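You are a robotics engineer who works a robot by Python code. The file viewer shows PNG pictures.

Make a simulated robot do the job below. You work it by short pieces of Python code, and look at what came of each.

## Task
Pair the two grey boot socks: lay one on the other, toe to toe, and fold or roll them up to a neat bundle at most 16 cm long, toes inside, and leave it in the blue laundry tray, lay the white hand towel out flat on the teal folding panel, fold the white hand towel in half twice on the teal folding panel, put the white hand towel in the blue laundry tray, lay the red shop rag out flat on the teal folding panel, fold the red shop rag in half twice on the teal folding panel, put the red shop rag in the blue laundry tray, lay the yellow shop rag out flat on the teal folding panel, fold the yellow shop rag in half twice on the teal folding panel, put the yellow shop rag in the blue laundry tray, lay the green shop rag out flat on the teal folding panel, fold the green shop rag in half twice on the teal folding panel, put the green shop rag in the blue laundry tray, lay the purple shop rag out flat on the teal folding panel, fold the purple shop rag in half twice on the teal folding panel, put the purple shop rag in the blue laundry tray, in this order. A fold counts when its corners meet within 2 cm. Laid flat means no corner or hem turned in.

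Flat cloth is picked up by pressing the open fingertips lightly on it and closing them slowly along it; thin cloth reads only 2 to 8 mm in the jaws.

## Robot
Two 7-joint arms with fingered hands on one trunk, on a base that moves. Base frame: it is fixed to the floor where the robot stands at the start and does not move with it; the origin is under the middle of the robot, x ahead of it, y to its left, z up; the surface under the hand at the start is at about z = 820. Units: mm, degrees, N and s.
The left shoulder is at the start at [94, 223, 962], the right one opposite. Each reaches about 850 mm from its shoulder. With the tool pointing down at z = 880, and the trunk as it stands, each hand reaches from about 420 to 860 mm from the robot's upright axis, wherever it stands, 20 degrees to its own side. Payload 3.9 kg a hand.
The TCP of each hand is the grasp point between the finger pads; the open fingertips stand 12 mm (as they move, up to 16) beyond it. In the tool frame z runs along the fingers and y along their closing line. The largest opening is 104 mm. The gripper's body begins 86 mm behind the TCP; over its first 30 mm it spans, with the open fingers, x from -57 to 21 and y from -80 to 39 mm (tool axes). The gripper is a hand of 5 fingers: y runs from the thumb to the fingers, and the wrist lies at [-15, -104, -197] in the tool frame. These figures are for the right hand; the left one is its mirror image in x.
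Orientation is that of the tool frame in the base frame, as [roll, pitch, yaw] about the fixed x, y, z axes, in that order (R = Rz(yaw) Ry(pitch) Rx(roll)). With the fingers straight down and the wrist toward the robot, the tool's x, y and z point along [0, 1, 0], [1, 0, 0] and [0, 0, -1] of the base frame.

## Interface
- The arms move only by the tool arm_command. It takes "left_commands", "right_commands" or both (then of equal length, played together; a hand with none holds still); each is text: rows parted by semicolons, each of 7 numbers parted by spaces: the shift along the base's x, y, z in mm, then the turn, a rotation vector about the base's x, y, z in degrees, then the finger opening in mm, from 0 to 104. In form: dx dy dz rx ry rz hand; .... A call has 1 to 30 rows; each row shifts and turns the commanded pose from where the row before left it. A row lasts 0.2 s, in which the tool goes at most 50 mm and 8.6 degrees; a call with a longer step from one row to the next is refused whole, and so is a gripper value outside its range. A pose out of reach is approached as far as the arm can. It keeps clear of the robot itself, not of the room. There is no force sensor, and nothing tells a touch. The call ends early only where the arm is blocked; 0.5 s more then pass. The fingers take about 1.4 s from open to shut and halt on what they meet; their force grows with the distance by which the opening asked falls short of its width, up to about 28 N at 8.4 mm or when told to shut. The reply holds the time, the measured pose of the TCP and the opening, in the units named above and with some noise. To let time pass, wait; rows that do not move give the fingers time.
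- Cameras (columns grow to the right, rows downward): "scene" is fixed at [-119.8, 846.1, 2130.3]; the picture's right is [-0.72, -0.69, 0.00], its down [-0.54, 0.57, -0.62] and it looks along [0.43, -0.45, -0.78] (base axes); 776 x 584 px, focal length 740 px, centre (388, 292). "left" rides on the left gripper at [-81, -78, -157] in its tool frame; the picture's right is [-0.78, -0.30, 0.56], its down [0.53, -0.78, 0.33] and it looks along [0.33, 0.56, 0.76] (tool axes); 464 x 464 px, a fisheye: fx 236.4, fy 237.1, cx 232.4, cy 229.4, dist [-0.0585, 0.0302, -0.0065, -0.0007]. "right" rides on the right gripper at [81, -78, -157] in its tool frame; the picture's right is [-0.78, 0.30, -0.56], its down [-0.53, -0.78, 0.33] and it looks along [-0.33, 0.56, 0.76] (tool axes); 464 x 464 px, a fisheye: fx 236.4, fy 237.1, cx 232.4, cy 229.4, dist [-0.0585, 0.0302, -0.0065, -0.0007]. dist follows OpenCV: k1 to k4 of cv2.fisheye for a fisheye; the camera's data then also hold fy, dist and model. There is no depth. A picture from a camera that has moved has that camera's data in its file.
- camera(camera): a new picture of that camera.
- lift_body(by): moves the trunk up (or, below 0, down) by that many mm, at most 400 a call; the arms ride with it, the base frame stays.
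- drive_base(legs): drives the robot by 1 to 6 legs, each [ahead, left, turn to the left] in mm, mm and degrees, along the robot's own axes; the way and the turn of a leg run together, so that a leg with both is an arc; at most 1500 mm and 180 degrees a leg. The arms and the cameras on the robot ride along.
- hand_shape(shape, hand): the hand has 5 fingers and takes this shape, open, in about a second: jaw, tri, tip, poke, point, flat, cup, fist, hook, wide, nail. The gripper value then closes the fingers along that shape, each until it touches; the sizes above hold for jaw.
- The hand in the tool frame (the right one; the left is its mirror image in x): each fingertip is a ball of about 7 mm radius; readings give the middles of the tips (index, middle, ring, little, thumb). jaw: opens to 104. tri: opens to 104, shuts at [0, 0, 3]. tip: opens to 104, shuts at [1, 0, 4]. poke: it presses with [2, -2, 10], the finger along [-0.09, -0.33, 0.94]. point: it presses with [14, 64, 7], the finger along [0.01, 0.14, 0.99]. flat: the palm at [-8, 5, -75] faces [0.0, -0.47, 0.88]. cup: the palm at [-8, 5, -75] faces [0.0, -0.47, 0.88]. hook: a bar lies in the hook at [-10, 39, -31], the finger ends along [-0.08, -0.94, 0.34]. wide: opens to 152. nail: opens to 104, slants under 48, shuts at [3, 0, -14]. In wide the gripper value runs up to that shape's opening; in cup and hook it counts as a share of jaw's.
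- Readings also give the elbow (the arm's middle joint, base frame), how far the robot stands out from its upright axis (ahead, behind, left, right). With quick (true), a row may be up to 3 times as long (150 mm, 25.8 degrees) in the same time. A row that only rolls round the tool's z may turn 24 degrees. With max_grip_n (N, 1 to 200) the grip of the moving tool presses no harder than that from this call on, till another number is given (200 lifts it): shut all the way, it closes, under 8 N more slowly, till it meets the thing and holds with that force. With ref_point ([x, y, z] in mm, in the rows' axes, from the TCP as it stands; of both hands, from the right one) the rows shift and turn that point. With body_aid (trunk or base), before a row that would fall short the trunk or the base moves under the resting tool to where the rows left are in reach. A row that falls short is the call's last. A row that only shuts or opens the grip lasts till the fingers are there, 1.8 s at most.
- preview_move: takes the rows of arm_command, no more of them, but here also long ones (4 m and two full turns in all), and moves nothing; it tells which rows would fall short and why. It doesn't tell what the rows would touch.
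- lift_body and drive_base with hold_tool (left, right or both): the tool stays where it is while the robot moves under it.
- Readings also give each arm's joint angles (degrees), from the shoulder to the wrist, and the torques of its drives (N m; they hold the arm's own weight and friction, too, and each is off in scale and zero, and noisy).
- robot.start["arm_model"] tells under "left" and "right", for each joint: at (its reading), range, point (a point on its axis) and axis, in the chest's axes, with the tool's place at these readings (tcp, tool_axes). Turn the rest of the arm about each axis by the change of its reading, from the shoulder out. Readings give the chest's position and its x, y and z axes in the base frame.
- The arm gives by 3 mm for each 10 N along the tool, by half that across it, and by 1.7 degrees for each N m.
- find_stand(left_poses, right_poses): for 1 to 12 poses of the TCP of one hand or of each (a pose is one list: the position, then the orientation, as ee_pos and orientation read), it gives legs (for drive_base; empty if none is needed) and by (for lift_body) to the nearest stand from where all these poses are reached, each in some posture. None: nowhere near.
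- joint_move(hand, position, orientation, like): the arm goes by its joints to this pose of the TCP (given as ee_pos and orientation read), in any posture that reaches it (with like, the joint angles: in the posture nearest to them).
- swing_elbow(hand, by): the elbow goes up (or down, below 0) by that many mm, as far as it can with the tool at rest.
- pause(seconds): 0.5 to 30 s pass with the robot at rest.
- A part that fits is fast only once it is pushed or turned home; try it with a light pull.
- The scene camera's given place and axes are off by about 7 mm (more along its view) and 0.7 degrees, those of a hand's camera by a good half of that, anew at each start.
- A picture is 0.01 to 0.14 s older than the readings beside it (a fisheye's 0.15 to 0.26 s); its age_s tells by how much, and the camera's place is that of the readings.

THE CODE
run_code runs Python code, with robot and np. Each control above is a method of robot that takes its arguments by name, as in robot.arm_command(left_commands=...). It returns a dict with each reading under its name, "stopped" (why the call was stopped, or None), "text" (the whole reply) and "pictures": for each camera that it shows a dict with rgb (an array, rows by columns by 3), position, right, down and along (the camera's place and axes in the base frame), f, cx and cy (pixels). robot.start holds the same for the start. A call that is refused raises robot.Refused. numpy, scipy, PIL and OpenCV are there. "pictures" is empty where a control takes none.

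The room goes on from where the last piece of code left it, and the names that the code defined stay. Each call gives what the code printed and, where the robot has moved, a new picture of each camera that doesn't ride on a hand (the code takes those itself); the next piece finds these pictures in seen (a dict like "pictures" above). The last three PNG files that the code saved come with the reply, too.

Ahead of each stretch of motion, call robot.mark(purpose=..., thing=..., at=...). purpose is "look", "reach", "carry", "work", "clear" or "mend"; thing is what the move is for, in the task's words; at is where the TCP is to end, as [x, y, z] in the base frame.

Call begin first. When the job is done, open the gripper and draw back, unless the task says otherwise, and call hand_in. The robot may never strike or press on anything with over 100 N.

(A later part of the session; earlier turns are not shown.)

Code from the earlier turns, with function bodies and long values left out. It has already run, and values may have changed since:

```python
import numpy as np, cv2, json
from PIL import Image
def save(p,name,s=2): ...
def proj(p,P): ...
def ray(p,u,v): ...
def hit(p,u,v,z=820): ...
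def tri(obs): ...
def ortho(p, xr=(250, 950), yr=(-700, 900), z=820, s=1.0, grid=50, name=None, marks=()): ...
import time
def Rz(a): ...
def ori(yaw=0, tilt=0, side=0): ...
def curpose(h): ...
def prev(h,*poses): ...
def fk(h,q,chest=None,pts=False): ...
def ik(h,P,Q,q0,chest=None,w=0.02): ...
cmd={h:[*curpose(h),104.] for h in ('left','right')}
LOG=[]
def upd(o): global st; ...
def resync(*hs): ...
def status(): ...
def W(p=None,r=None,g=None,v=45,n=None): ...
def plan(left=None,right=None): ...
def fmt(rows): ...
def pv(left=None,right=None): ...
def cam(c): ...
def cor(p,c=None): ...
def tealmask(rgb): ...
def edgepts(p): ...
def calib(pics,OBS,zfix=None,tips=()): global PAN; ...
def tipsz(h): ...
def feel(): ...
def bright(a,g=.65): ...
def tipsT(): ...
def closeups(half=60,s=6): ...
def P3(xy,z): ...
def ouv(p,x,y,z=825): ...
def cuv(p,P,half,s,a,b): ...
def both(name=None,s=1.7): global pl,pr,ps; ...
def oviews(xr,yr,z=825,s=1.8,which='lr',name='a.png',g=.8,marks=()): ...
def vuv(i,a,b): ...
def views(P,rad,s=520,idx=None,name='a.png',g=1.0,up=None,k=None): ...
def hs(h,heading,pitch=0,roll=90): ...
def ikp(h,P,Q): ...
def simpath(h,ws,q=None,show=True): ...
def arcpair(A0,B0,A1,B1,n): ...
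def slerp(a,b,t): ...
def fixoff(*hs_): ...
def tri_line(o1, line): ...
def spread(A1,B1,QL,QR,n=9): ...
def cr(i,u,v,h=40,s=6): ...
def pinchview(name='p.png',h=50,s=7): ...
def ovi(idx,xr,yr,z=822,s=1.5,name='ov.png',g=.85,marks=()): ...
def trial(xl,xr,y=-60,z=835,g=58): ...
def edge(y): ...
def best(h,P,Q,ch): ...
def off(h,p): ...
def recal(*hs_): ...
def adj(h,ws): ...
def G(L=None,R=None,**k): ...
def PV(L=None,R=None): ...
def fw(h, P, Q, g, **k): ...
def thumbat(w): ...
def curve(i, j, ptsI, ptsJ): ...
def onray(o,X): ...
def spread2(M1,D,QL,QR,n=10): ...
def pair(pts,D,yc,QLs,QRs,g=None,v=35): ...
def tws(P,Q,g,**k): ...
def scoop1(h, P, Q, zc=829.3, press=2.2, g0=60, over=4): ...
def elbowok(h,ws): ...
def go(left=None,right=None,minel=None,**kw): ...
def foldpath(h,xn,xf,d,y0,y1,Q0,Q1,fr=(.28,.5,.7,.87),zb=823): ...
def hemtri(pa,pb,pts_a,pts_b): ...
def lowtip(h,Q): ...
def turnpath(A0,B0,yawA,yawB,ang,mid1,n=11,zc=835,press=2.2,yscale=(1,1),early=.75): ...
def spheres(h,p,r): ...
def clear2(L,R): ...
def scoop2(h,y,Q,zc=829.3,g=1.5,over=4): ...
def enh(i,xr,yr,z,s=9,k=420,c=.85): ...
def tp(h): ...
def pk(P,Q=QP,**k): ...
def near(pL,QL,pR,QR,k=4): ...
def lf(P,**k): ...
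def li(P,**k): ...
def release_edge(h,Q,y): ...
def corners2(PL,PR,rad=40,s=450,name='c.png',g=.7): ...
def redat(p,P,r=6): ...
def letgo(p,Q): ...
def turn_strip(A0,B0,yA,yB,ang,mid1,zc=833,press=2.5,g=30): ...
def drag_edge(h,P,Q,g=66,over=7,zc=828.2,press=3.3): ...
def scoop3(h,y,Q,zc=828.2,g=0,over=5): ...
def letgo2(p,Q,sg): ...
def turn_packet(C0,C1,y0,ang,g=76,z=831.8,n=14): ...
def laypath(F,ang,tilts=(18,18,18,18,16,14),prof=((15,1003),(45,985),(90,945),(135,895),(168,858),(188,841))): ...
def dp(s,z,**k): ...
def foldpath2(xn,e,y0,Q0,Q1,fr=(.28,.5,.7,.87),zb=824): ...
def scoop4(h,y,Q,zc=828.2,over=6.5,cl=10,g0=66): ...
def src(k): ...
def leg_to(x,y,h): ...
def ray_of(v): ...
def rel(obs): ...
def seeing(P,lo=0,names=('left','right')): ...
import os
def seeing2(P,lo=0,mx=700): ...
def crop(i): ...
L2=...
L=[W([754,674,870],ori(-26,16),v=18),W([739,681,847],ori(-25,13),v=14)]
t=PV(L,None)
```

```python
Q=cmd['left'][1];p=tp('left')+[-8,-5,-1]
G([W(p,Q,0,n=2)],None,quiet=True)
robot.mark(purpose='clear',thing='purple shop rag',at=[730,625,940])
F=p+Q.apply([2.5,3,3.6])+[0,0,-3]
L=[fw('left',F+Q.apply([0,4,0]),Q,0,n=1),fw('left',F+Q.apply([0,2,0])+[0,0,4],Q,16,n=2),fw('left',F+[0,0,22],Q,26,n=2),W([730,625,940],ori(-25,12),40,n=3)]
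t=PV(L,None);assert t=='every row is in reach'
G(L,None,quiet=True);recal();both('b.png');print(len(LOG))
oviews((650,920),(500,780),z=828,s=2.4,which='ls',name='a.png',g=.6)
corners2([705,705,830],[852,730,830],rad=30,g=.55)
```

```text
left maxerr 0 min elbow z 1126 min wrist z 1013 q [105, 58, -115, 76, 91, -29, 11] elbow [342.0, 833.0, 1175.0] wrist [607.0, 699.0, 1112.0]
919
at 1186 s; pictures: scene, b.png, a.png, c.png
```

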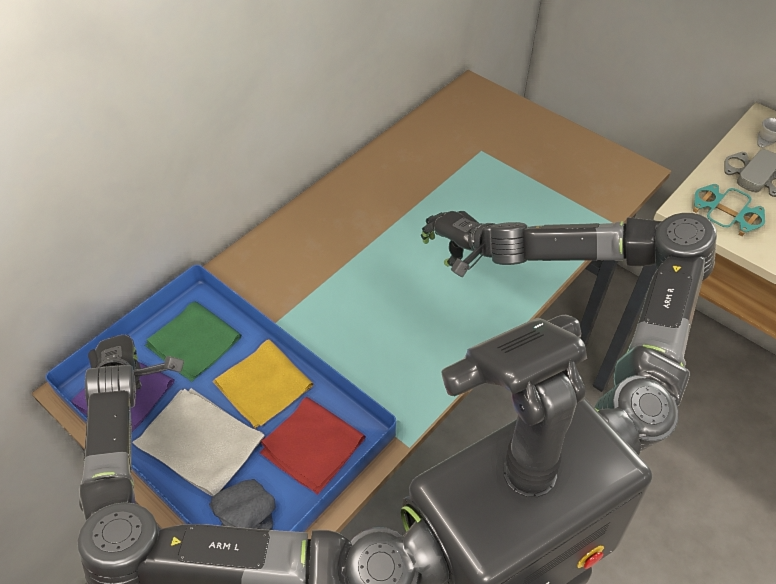

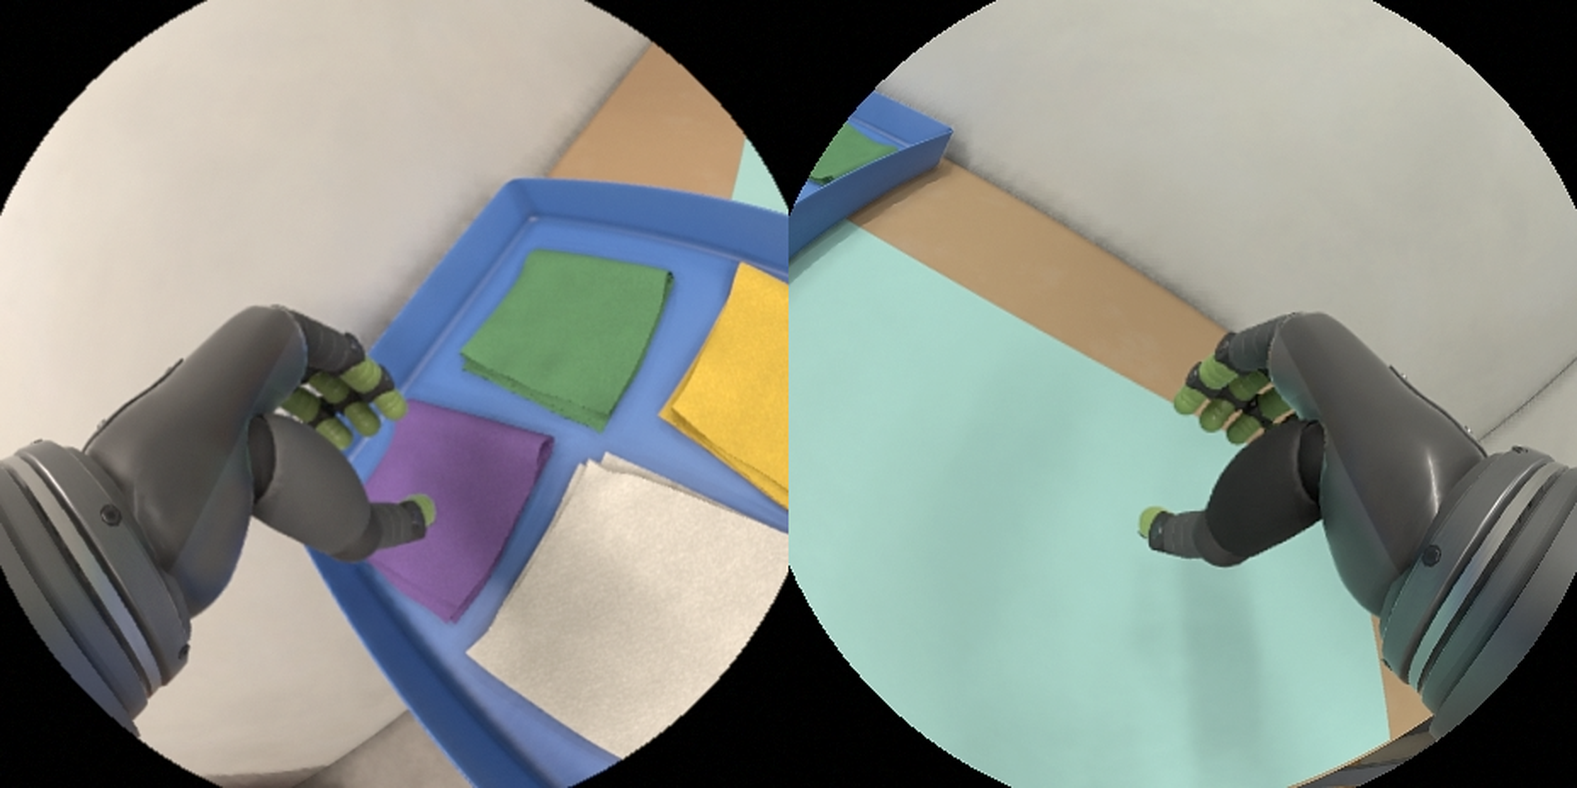

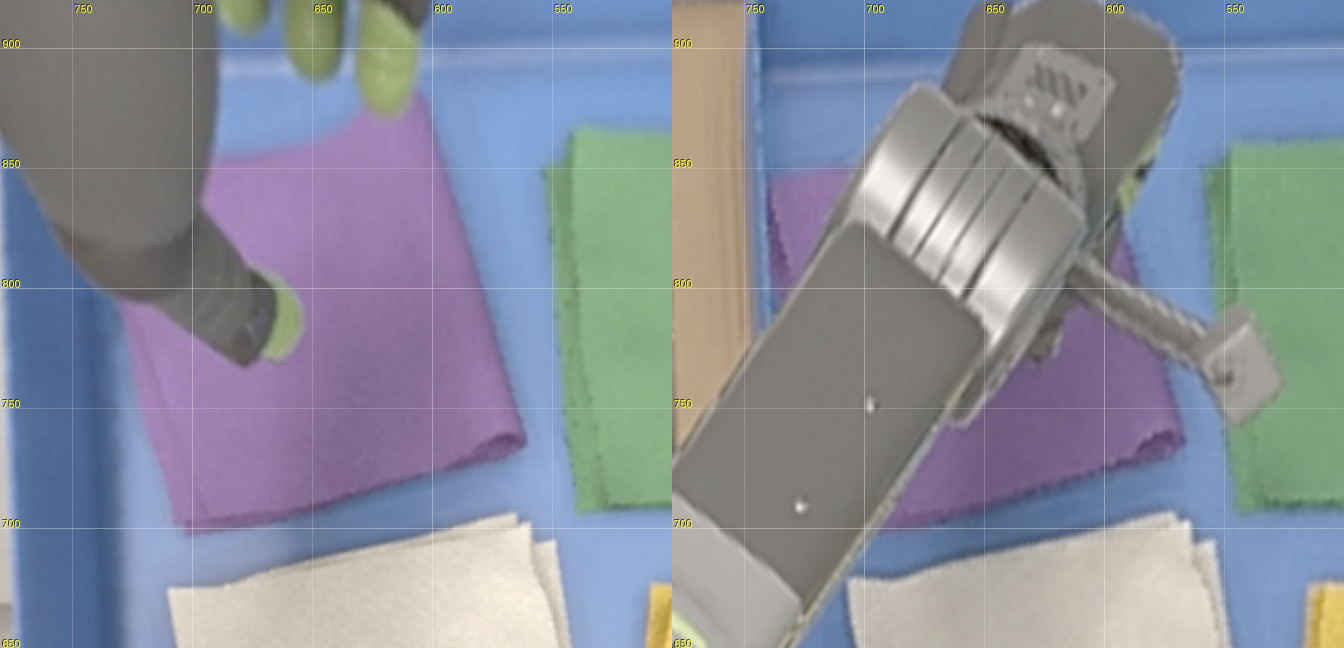

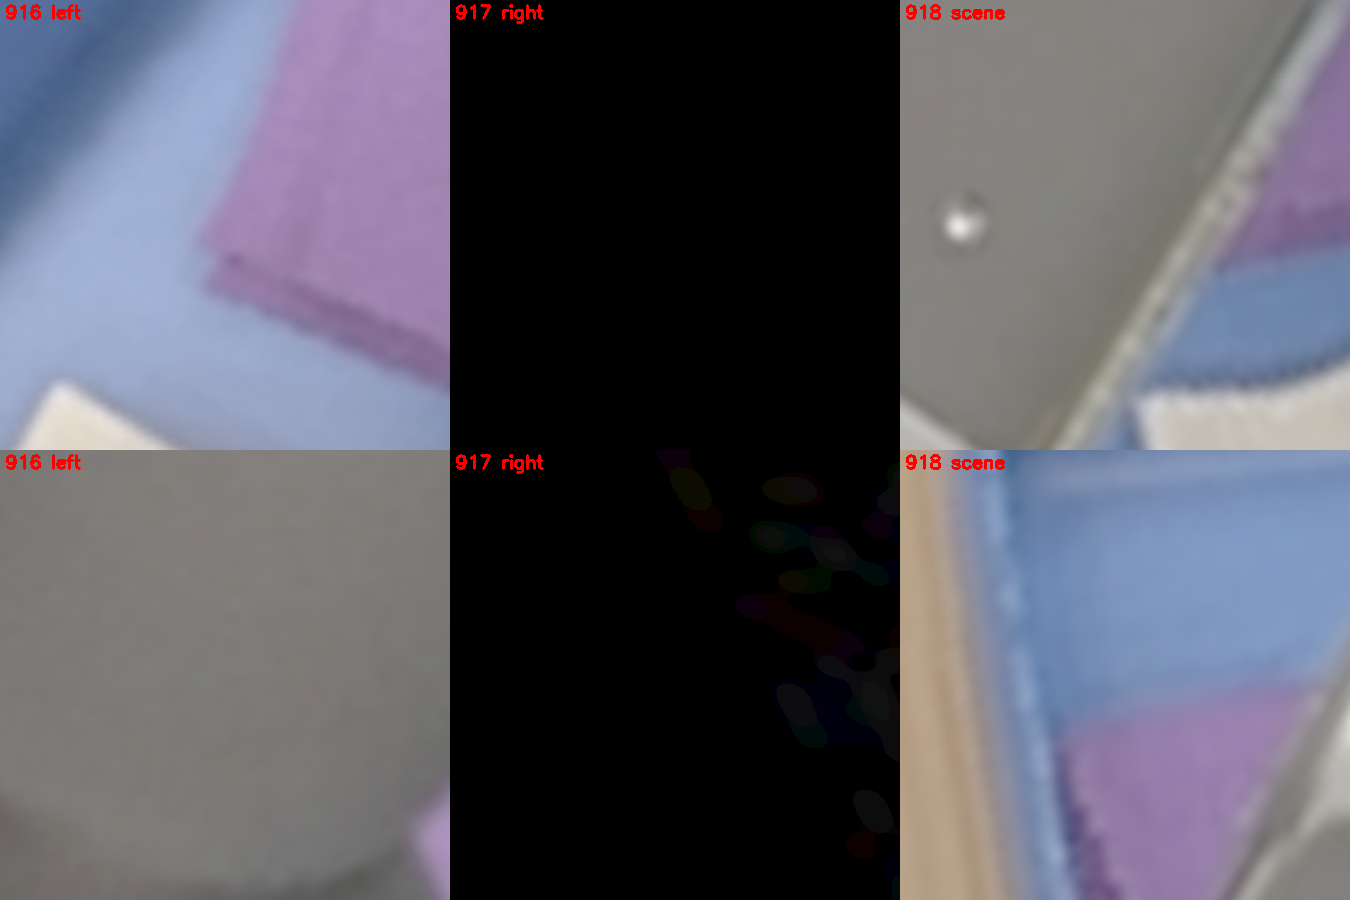

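```python
views([699,557,828],18,s=520,name='a.png',g=1.2,k=3,idx=[910,913,916,817,820,823])
views([675,708,835],30,s=520,name='c.png',g=1.0,k=3,idx=[910,913,916,918,828,823])
```

```text
at 1186 s; pictures: a.png, c.png
```

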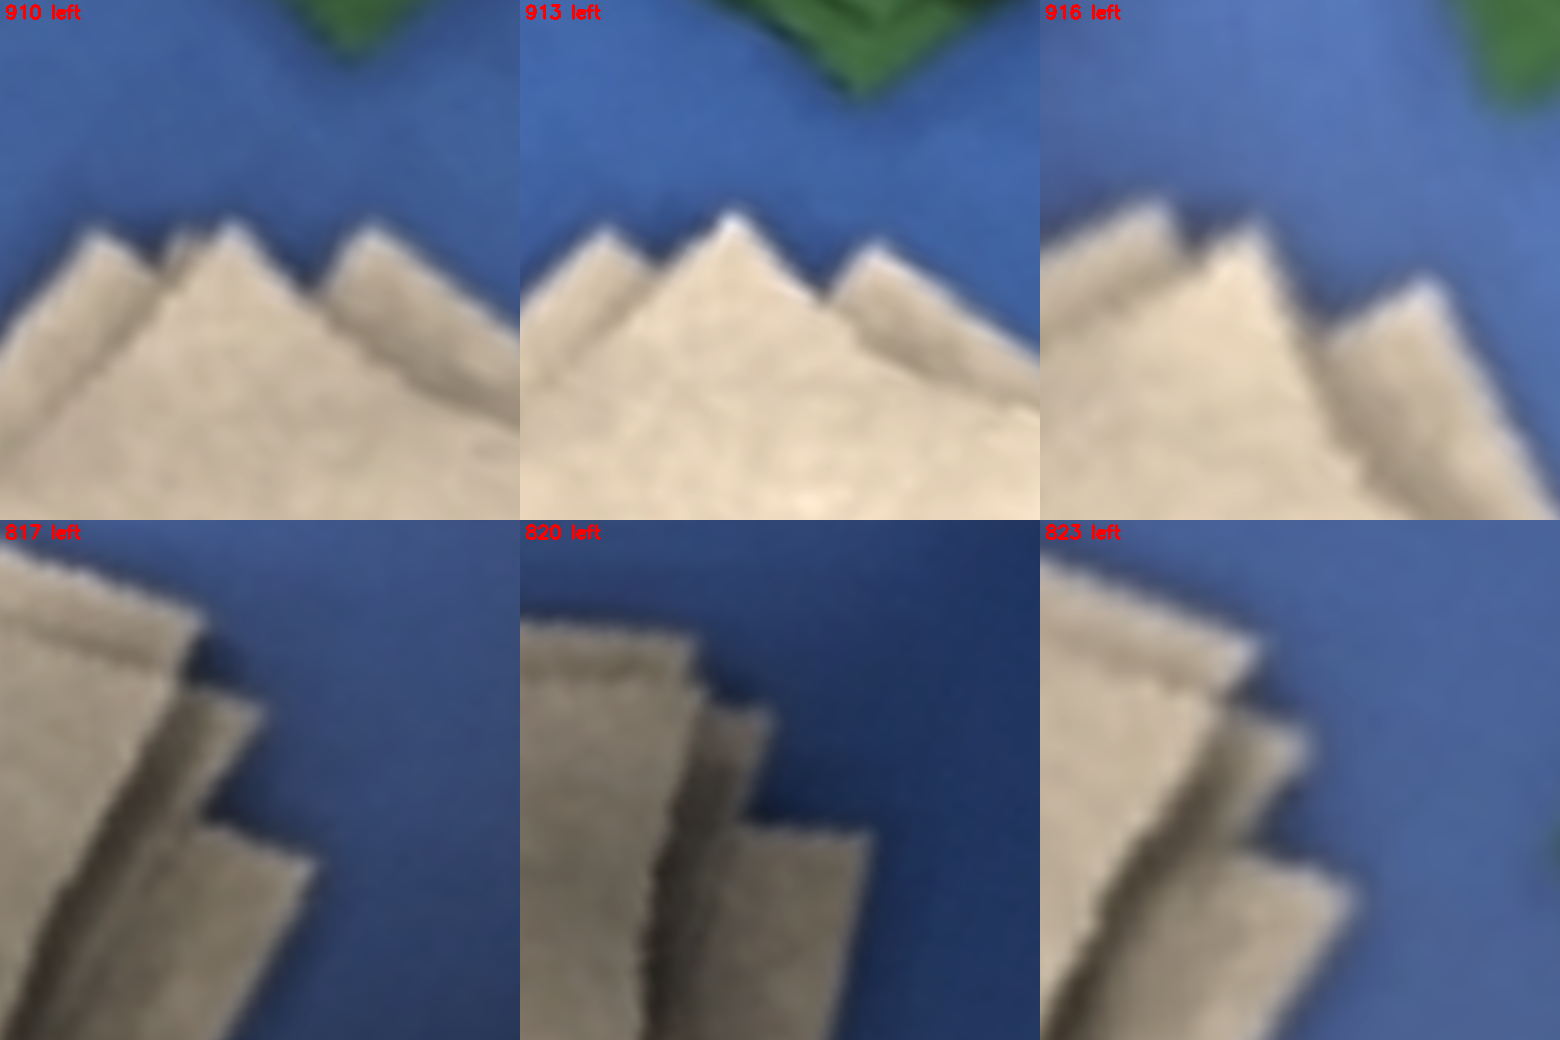

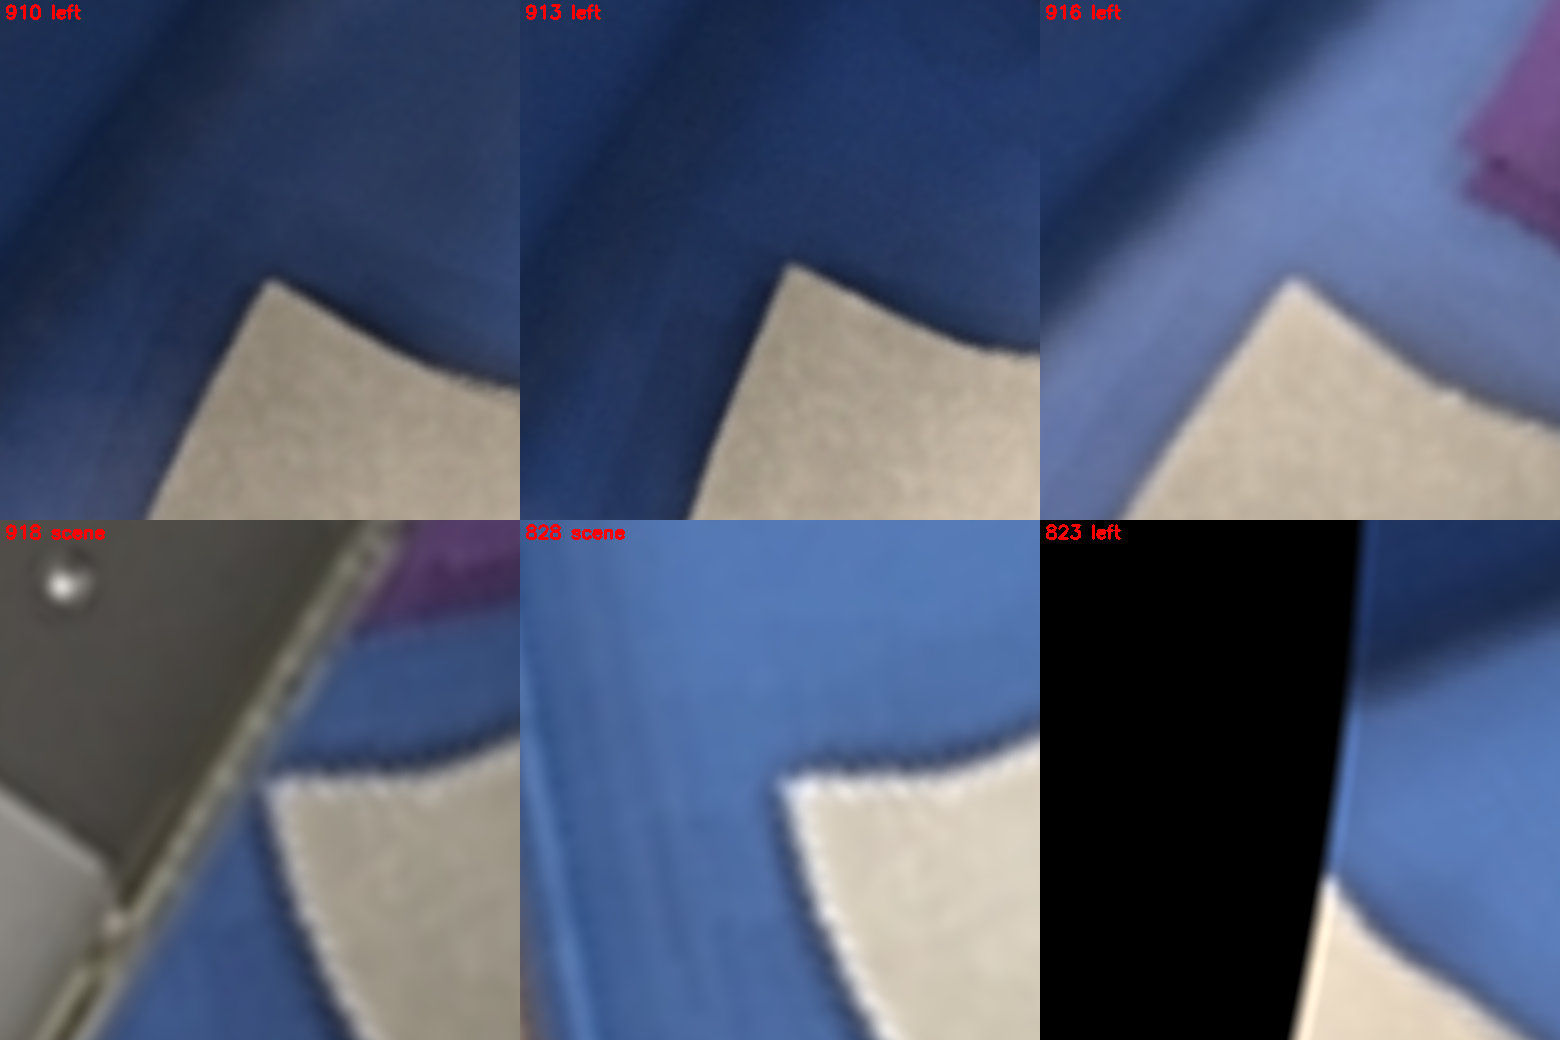

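```python
views([699,557,828],18,s=520,name='a.png',g=1.2,k=3,idx=[910,913,916,817,820,823]);os.remove('a.png')
t4={910:(371,219),913:(875,237),916:(1431,268),817:(323,860),820:(877,830),823:(1363,890)}
t2={910:(94,224),913:(606,222),916:(1162,193),817:(210,615),820:(700,635),823:(1269,638)}
t1={910:(233,213),913:(733,205),916:(1257,215),817:(184,680),820:(709,686),823:(1228,698)}
for n,t in (('t2',t2),('t1',t1)): print(n,rel([(i,t4[i],t[i]) for i in t]))
for z in (824,825,826): print(z,[hit(*vuv(i,*t4[i]),z=z).round(1)[:2].tolist() for i in t4])
print(tri([vuv(i,*t4[i]) for i in t4]),tri([vuv(i,*t2[i]) for i in t2]))
```

```text
t2 (array([10. , 16.7,  3.2]), 19.7, array([ 0.5,  0.3, -0.1,  0.3, -0.2, -0.5,  0.1, -0.1, -0. , -0.4, -0.1,
        0.2]))
t1 (array([ 2.2, 12.5, 10.2]), 16.3, array([-0. ,  0.3,  0.1, -0.2, -0. ,  0.9,  0.1, -0.1,  0.2, -0.9,  0.3,
        0.2]))
824 [[698.0, 546.5], [698.9, 547.4], [697.3, 547.6], [697.9, 551.1], [699.7, 550.2], [696.4, 549.6]]
825 [[697.6, 547.0], [698.3, 548.1], [696.9, 547.8], [697.5, 550.7], [699.1, 550.0], [696.0, 549.2]]
826 [[697.2, 547.6], [697.7, 548.8], [696.5, 548.0], [697.2, 550.4], [698.4, 549.7], [695.7, 548.7]]
(array([696.3, 549. , 827.8]), [0.5, 1.0, 0.8, 0.7, 0.8, 1.4]) (array([706.3, 565.7, 831.1]), [0.7, 0.9, 1.2, 0.8, 0.6, 1.2])
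at 1186 s; pictures: none, as the robot has not moved
```

```python
robot.mark(purpose='clear',thing='blue laundry tray',at=[480,290,1010])
L=[W([620,500,1000],ori(-25,14),60,v=40),W([480,290,1010],ori(-25,16),80,v=45)]
t=PV(L,None);c=clear2(L,[W()]);print(t,c);assert t=='every row is in reach' and c[0]>60
G(L,None,quiet=True);upd(robot.pause(seconds=1));both('b.png');status()
oviews((290,960),(300,800),z=830,s=1.5,which='s',name='a.png',g=.85)
```

```text
left maxerr 0 min elbow z 1181 min wrist z 1123 q [110, 25, -103, 118, 46, -75, 94] elbow [406.0, 660.0, 1228.0] wrist [346.0, 369.0, 1168.0]
every row is in reach (126, 10)
left [ 477.1  288.3 1005.9] err [-2.9 -1.7 -1.3] ang 0.1 gap 80.1 elbow [402.0, 656.0, 1243.0] q [114, 24, -106, 118, 48, -74, 97]
right [505.2  11.8 952.9] err [-1.8  0.3  0.9] ang 0.1 gap 49.9 elbow [80.0, -115.0, 1184.0] q [110, 58, -118, 107, 39, -37, 71]
at 1190 s; pictures: scene, b.png, a.png
```

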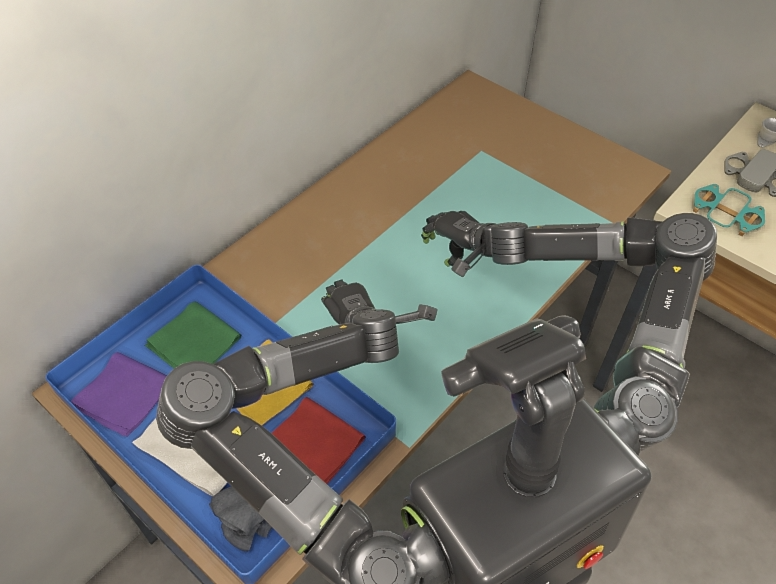

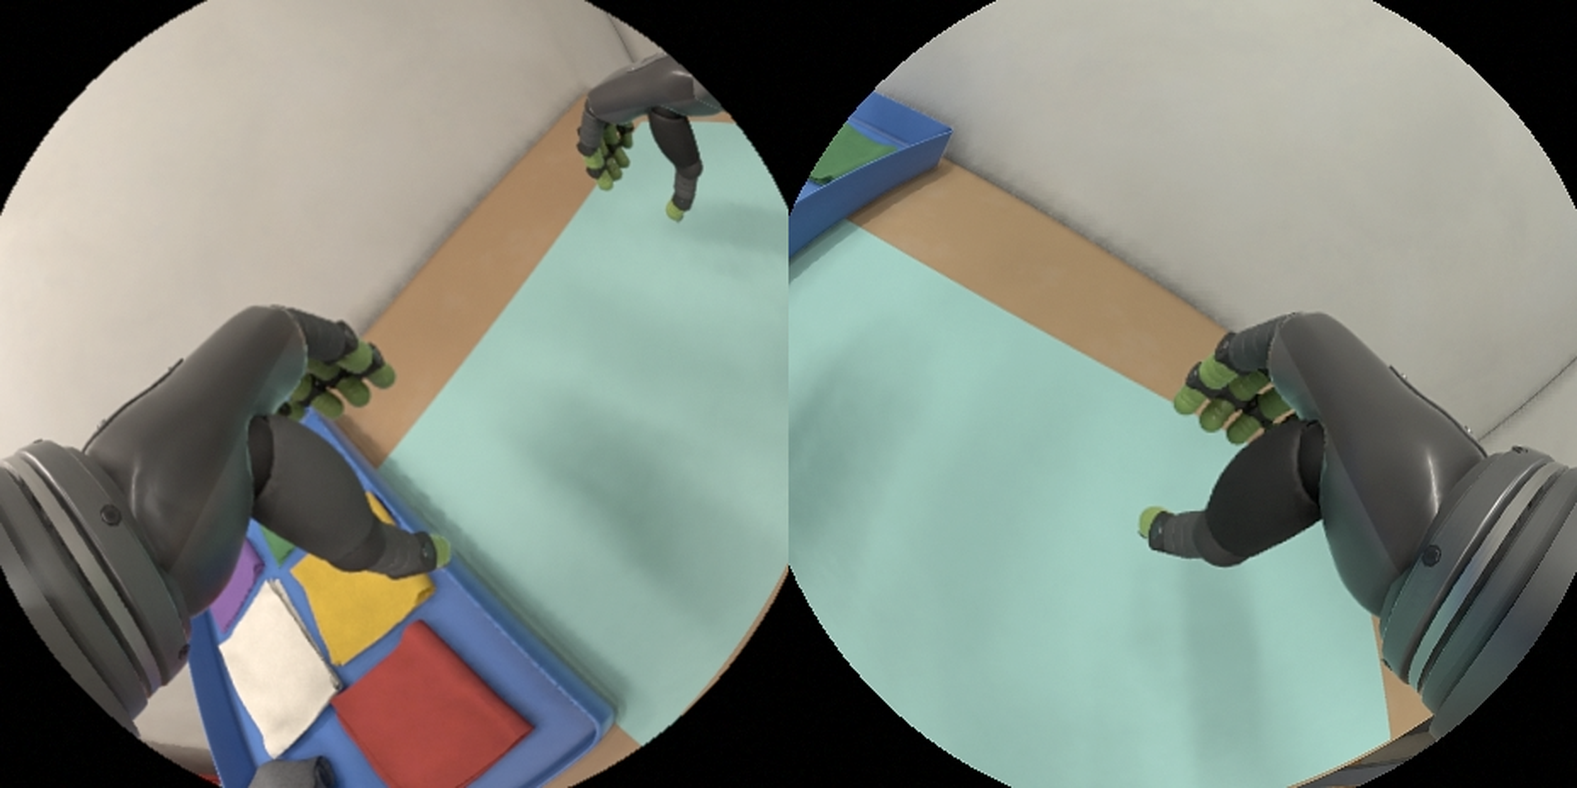

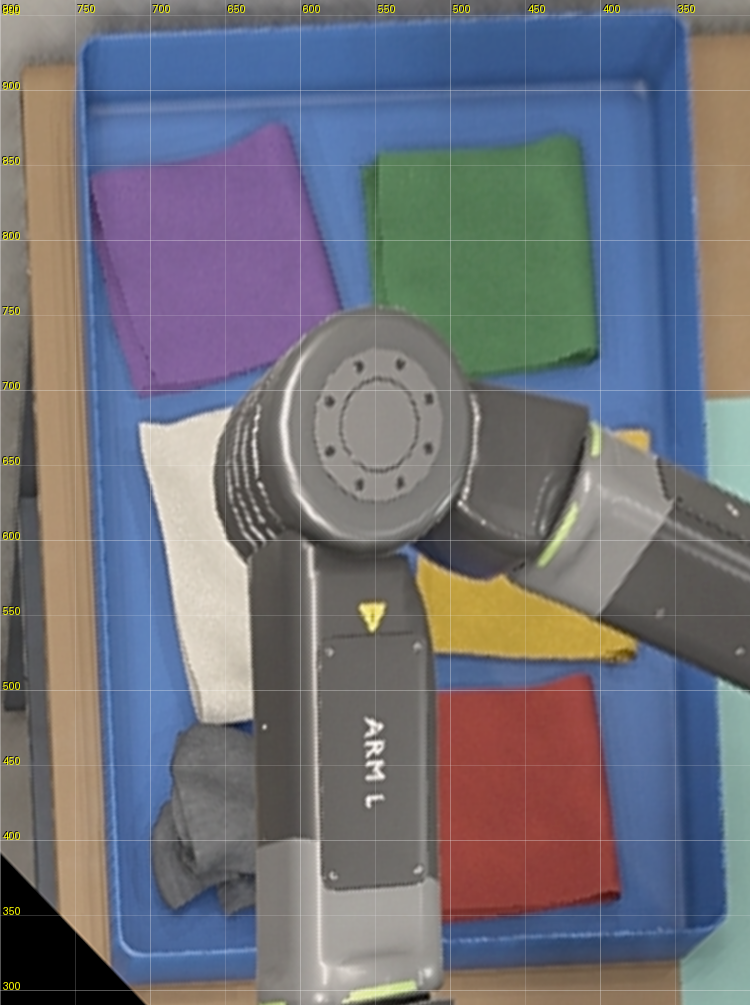

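```python
s0=robot.start['pictures']['scene']['rgb'];s1=LOG[-1]['rgb']
f=lambda im: cv2.resize(im[90:290,640:776],None,fx=3.6,fy=3.6,interpolation=cv2.INTER_CUBIC)
Image.fromarray(np.hstack([f(s0),f(s1)])).save('a.png')
Image.fromarray(np.hstack([s0,s1])).save('b.png')
Image.fromarray(bright(np.array(ortho(cor(LOG[903]),(310,520),(550,740),z=845,s=3.4)),.6)).save('c.png')
```

```text
at 1190 s; pictures: a.png, b.png, c.png
```

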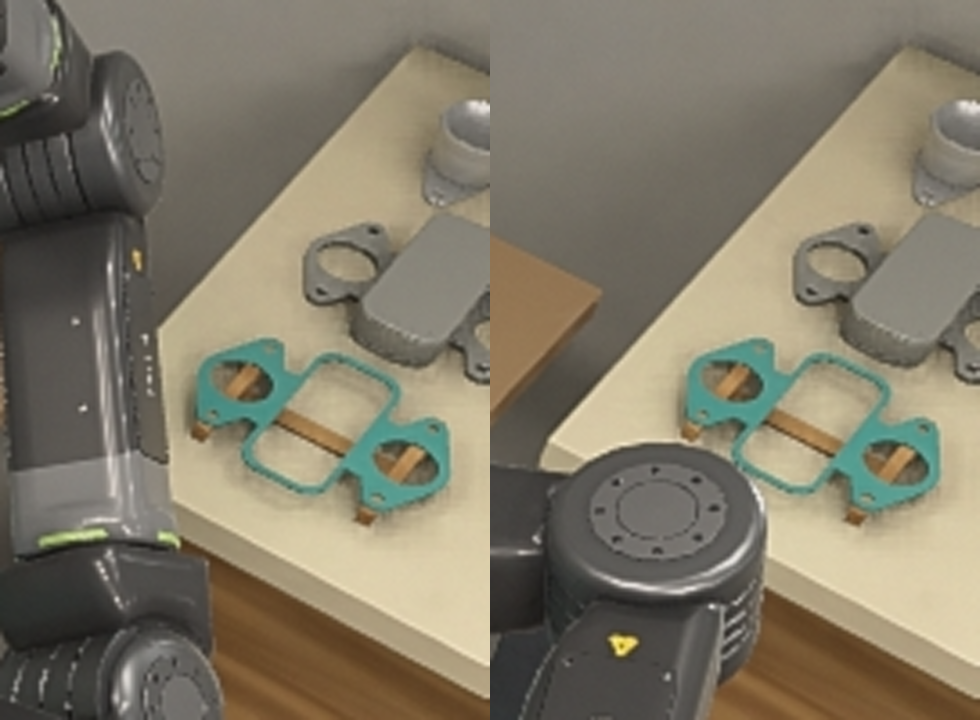

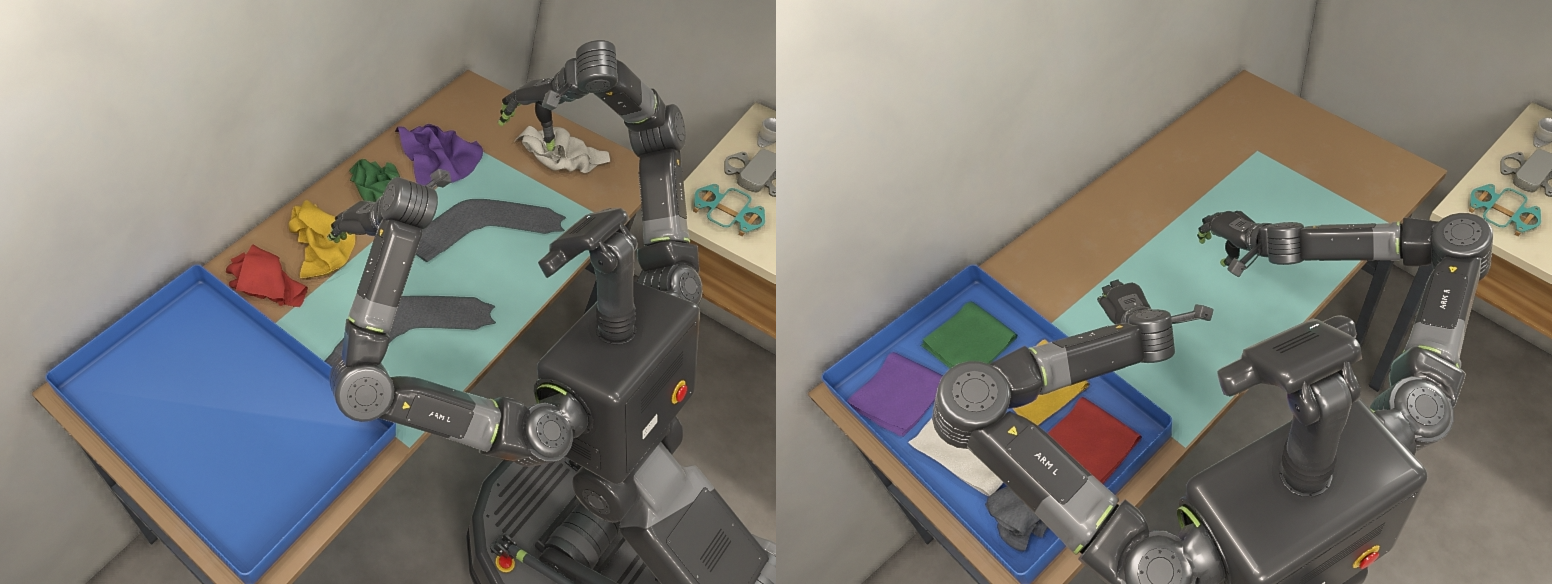

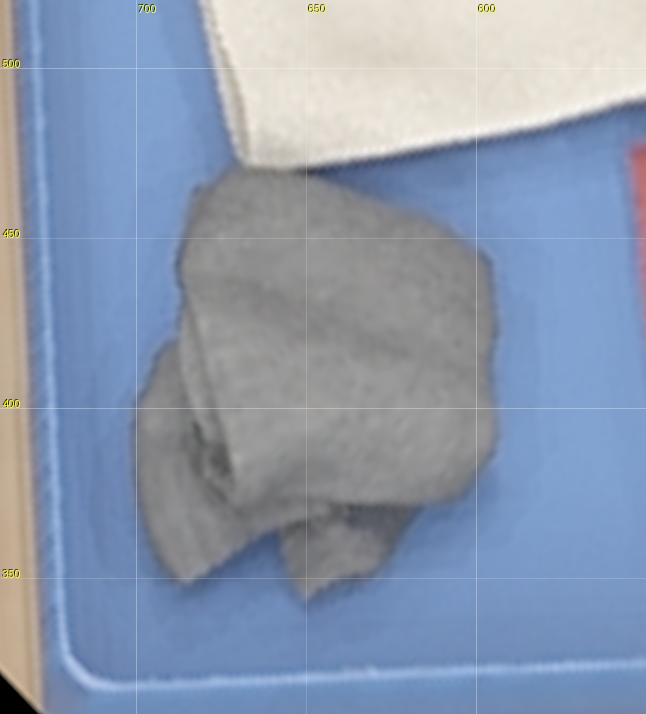

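Request:
hand_in()

```text
Handed in.
```

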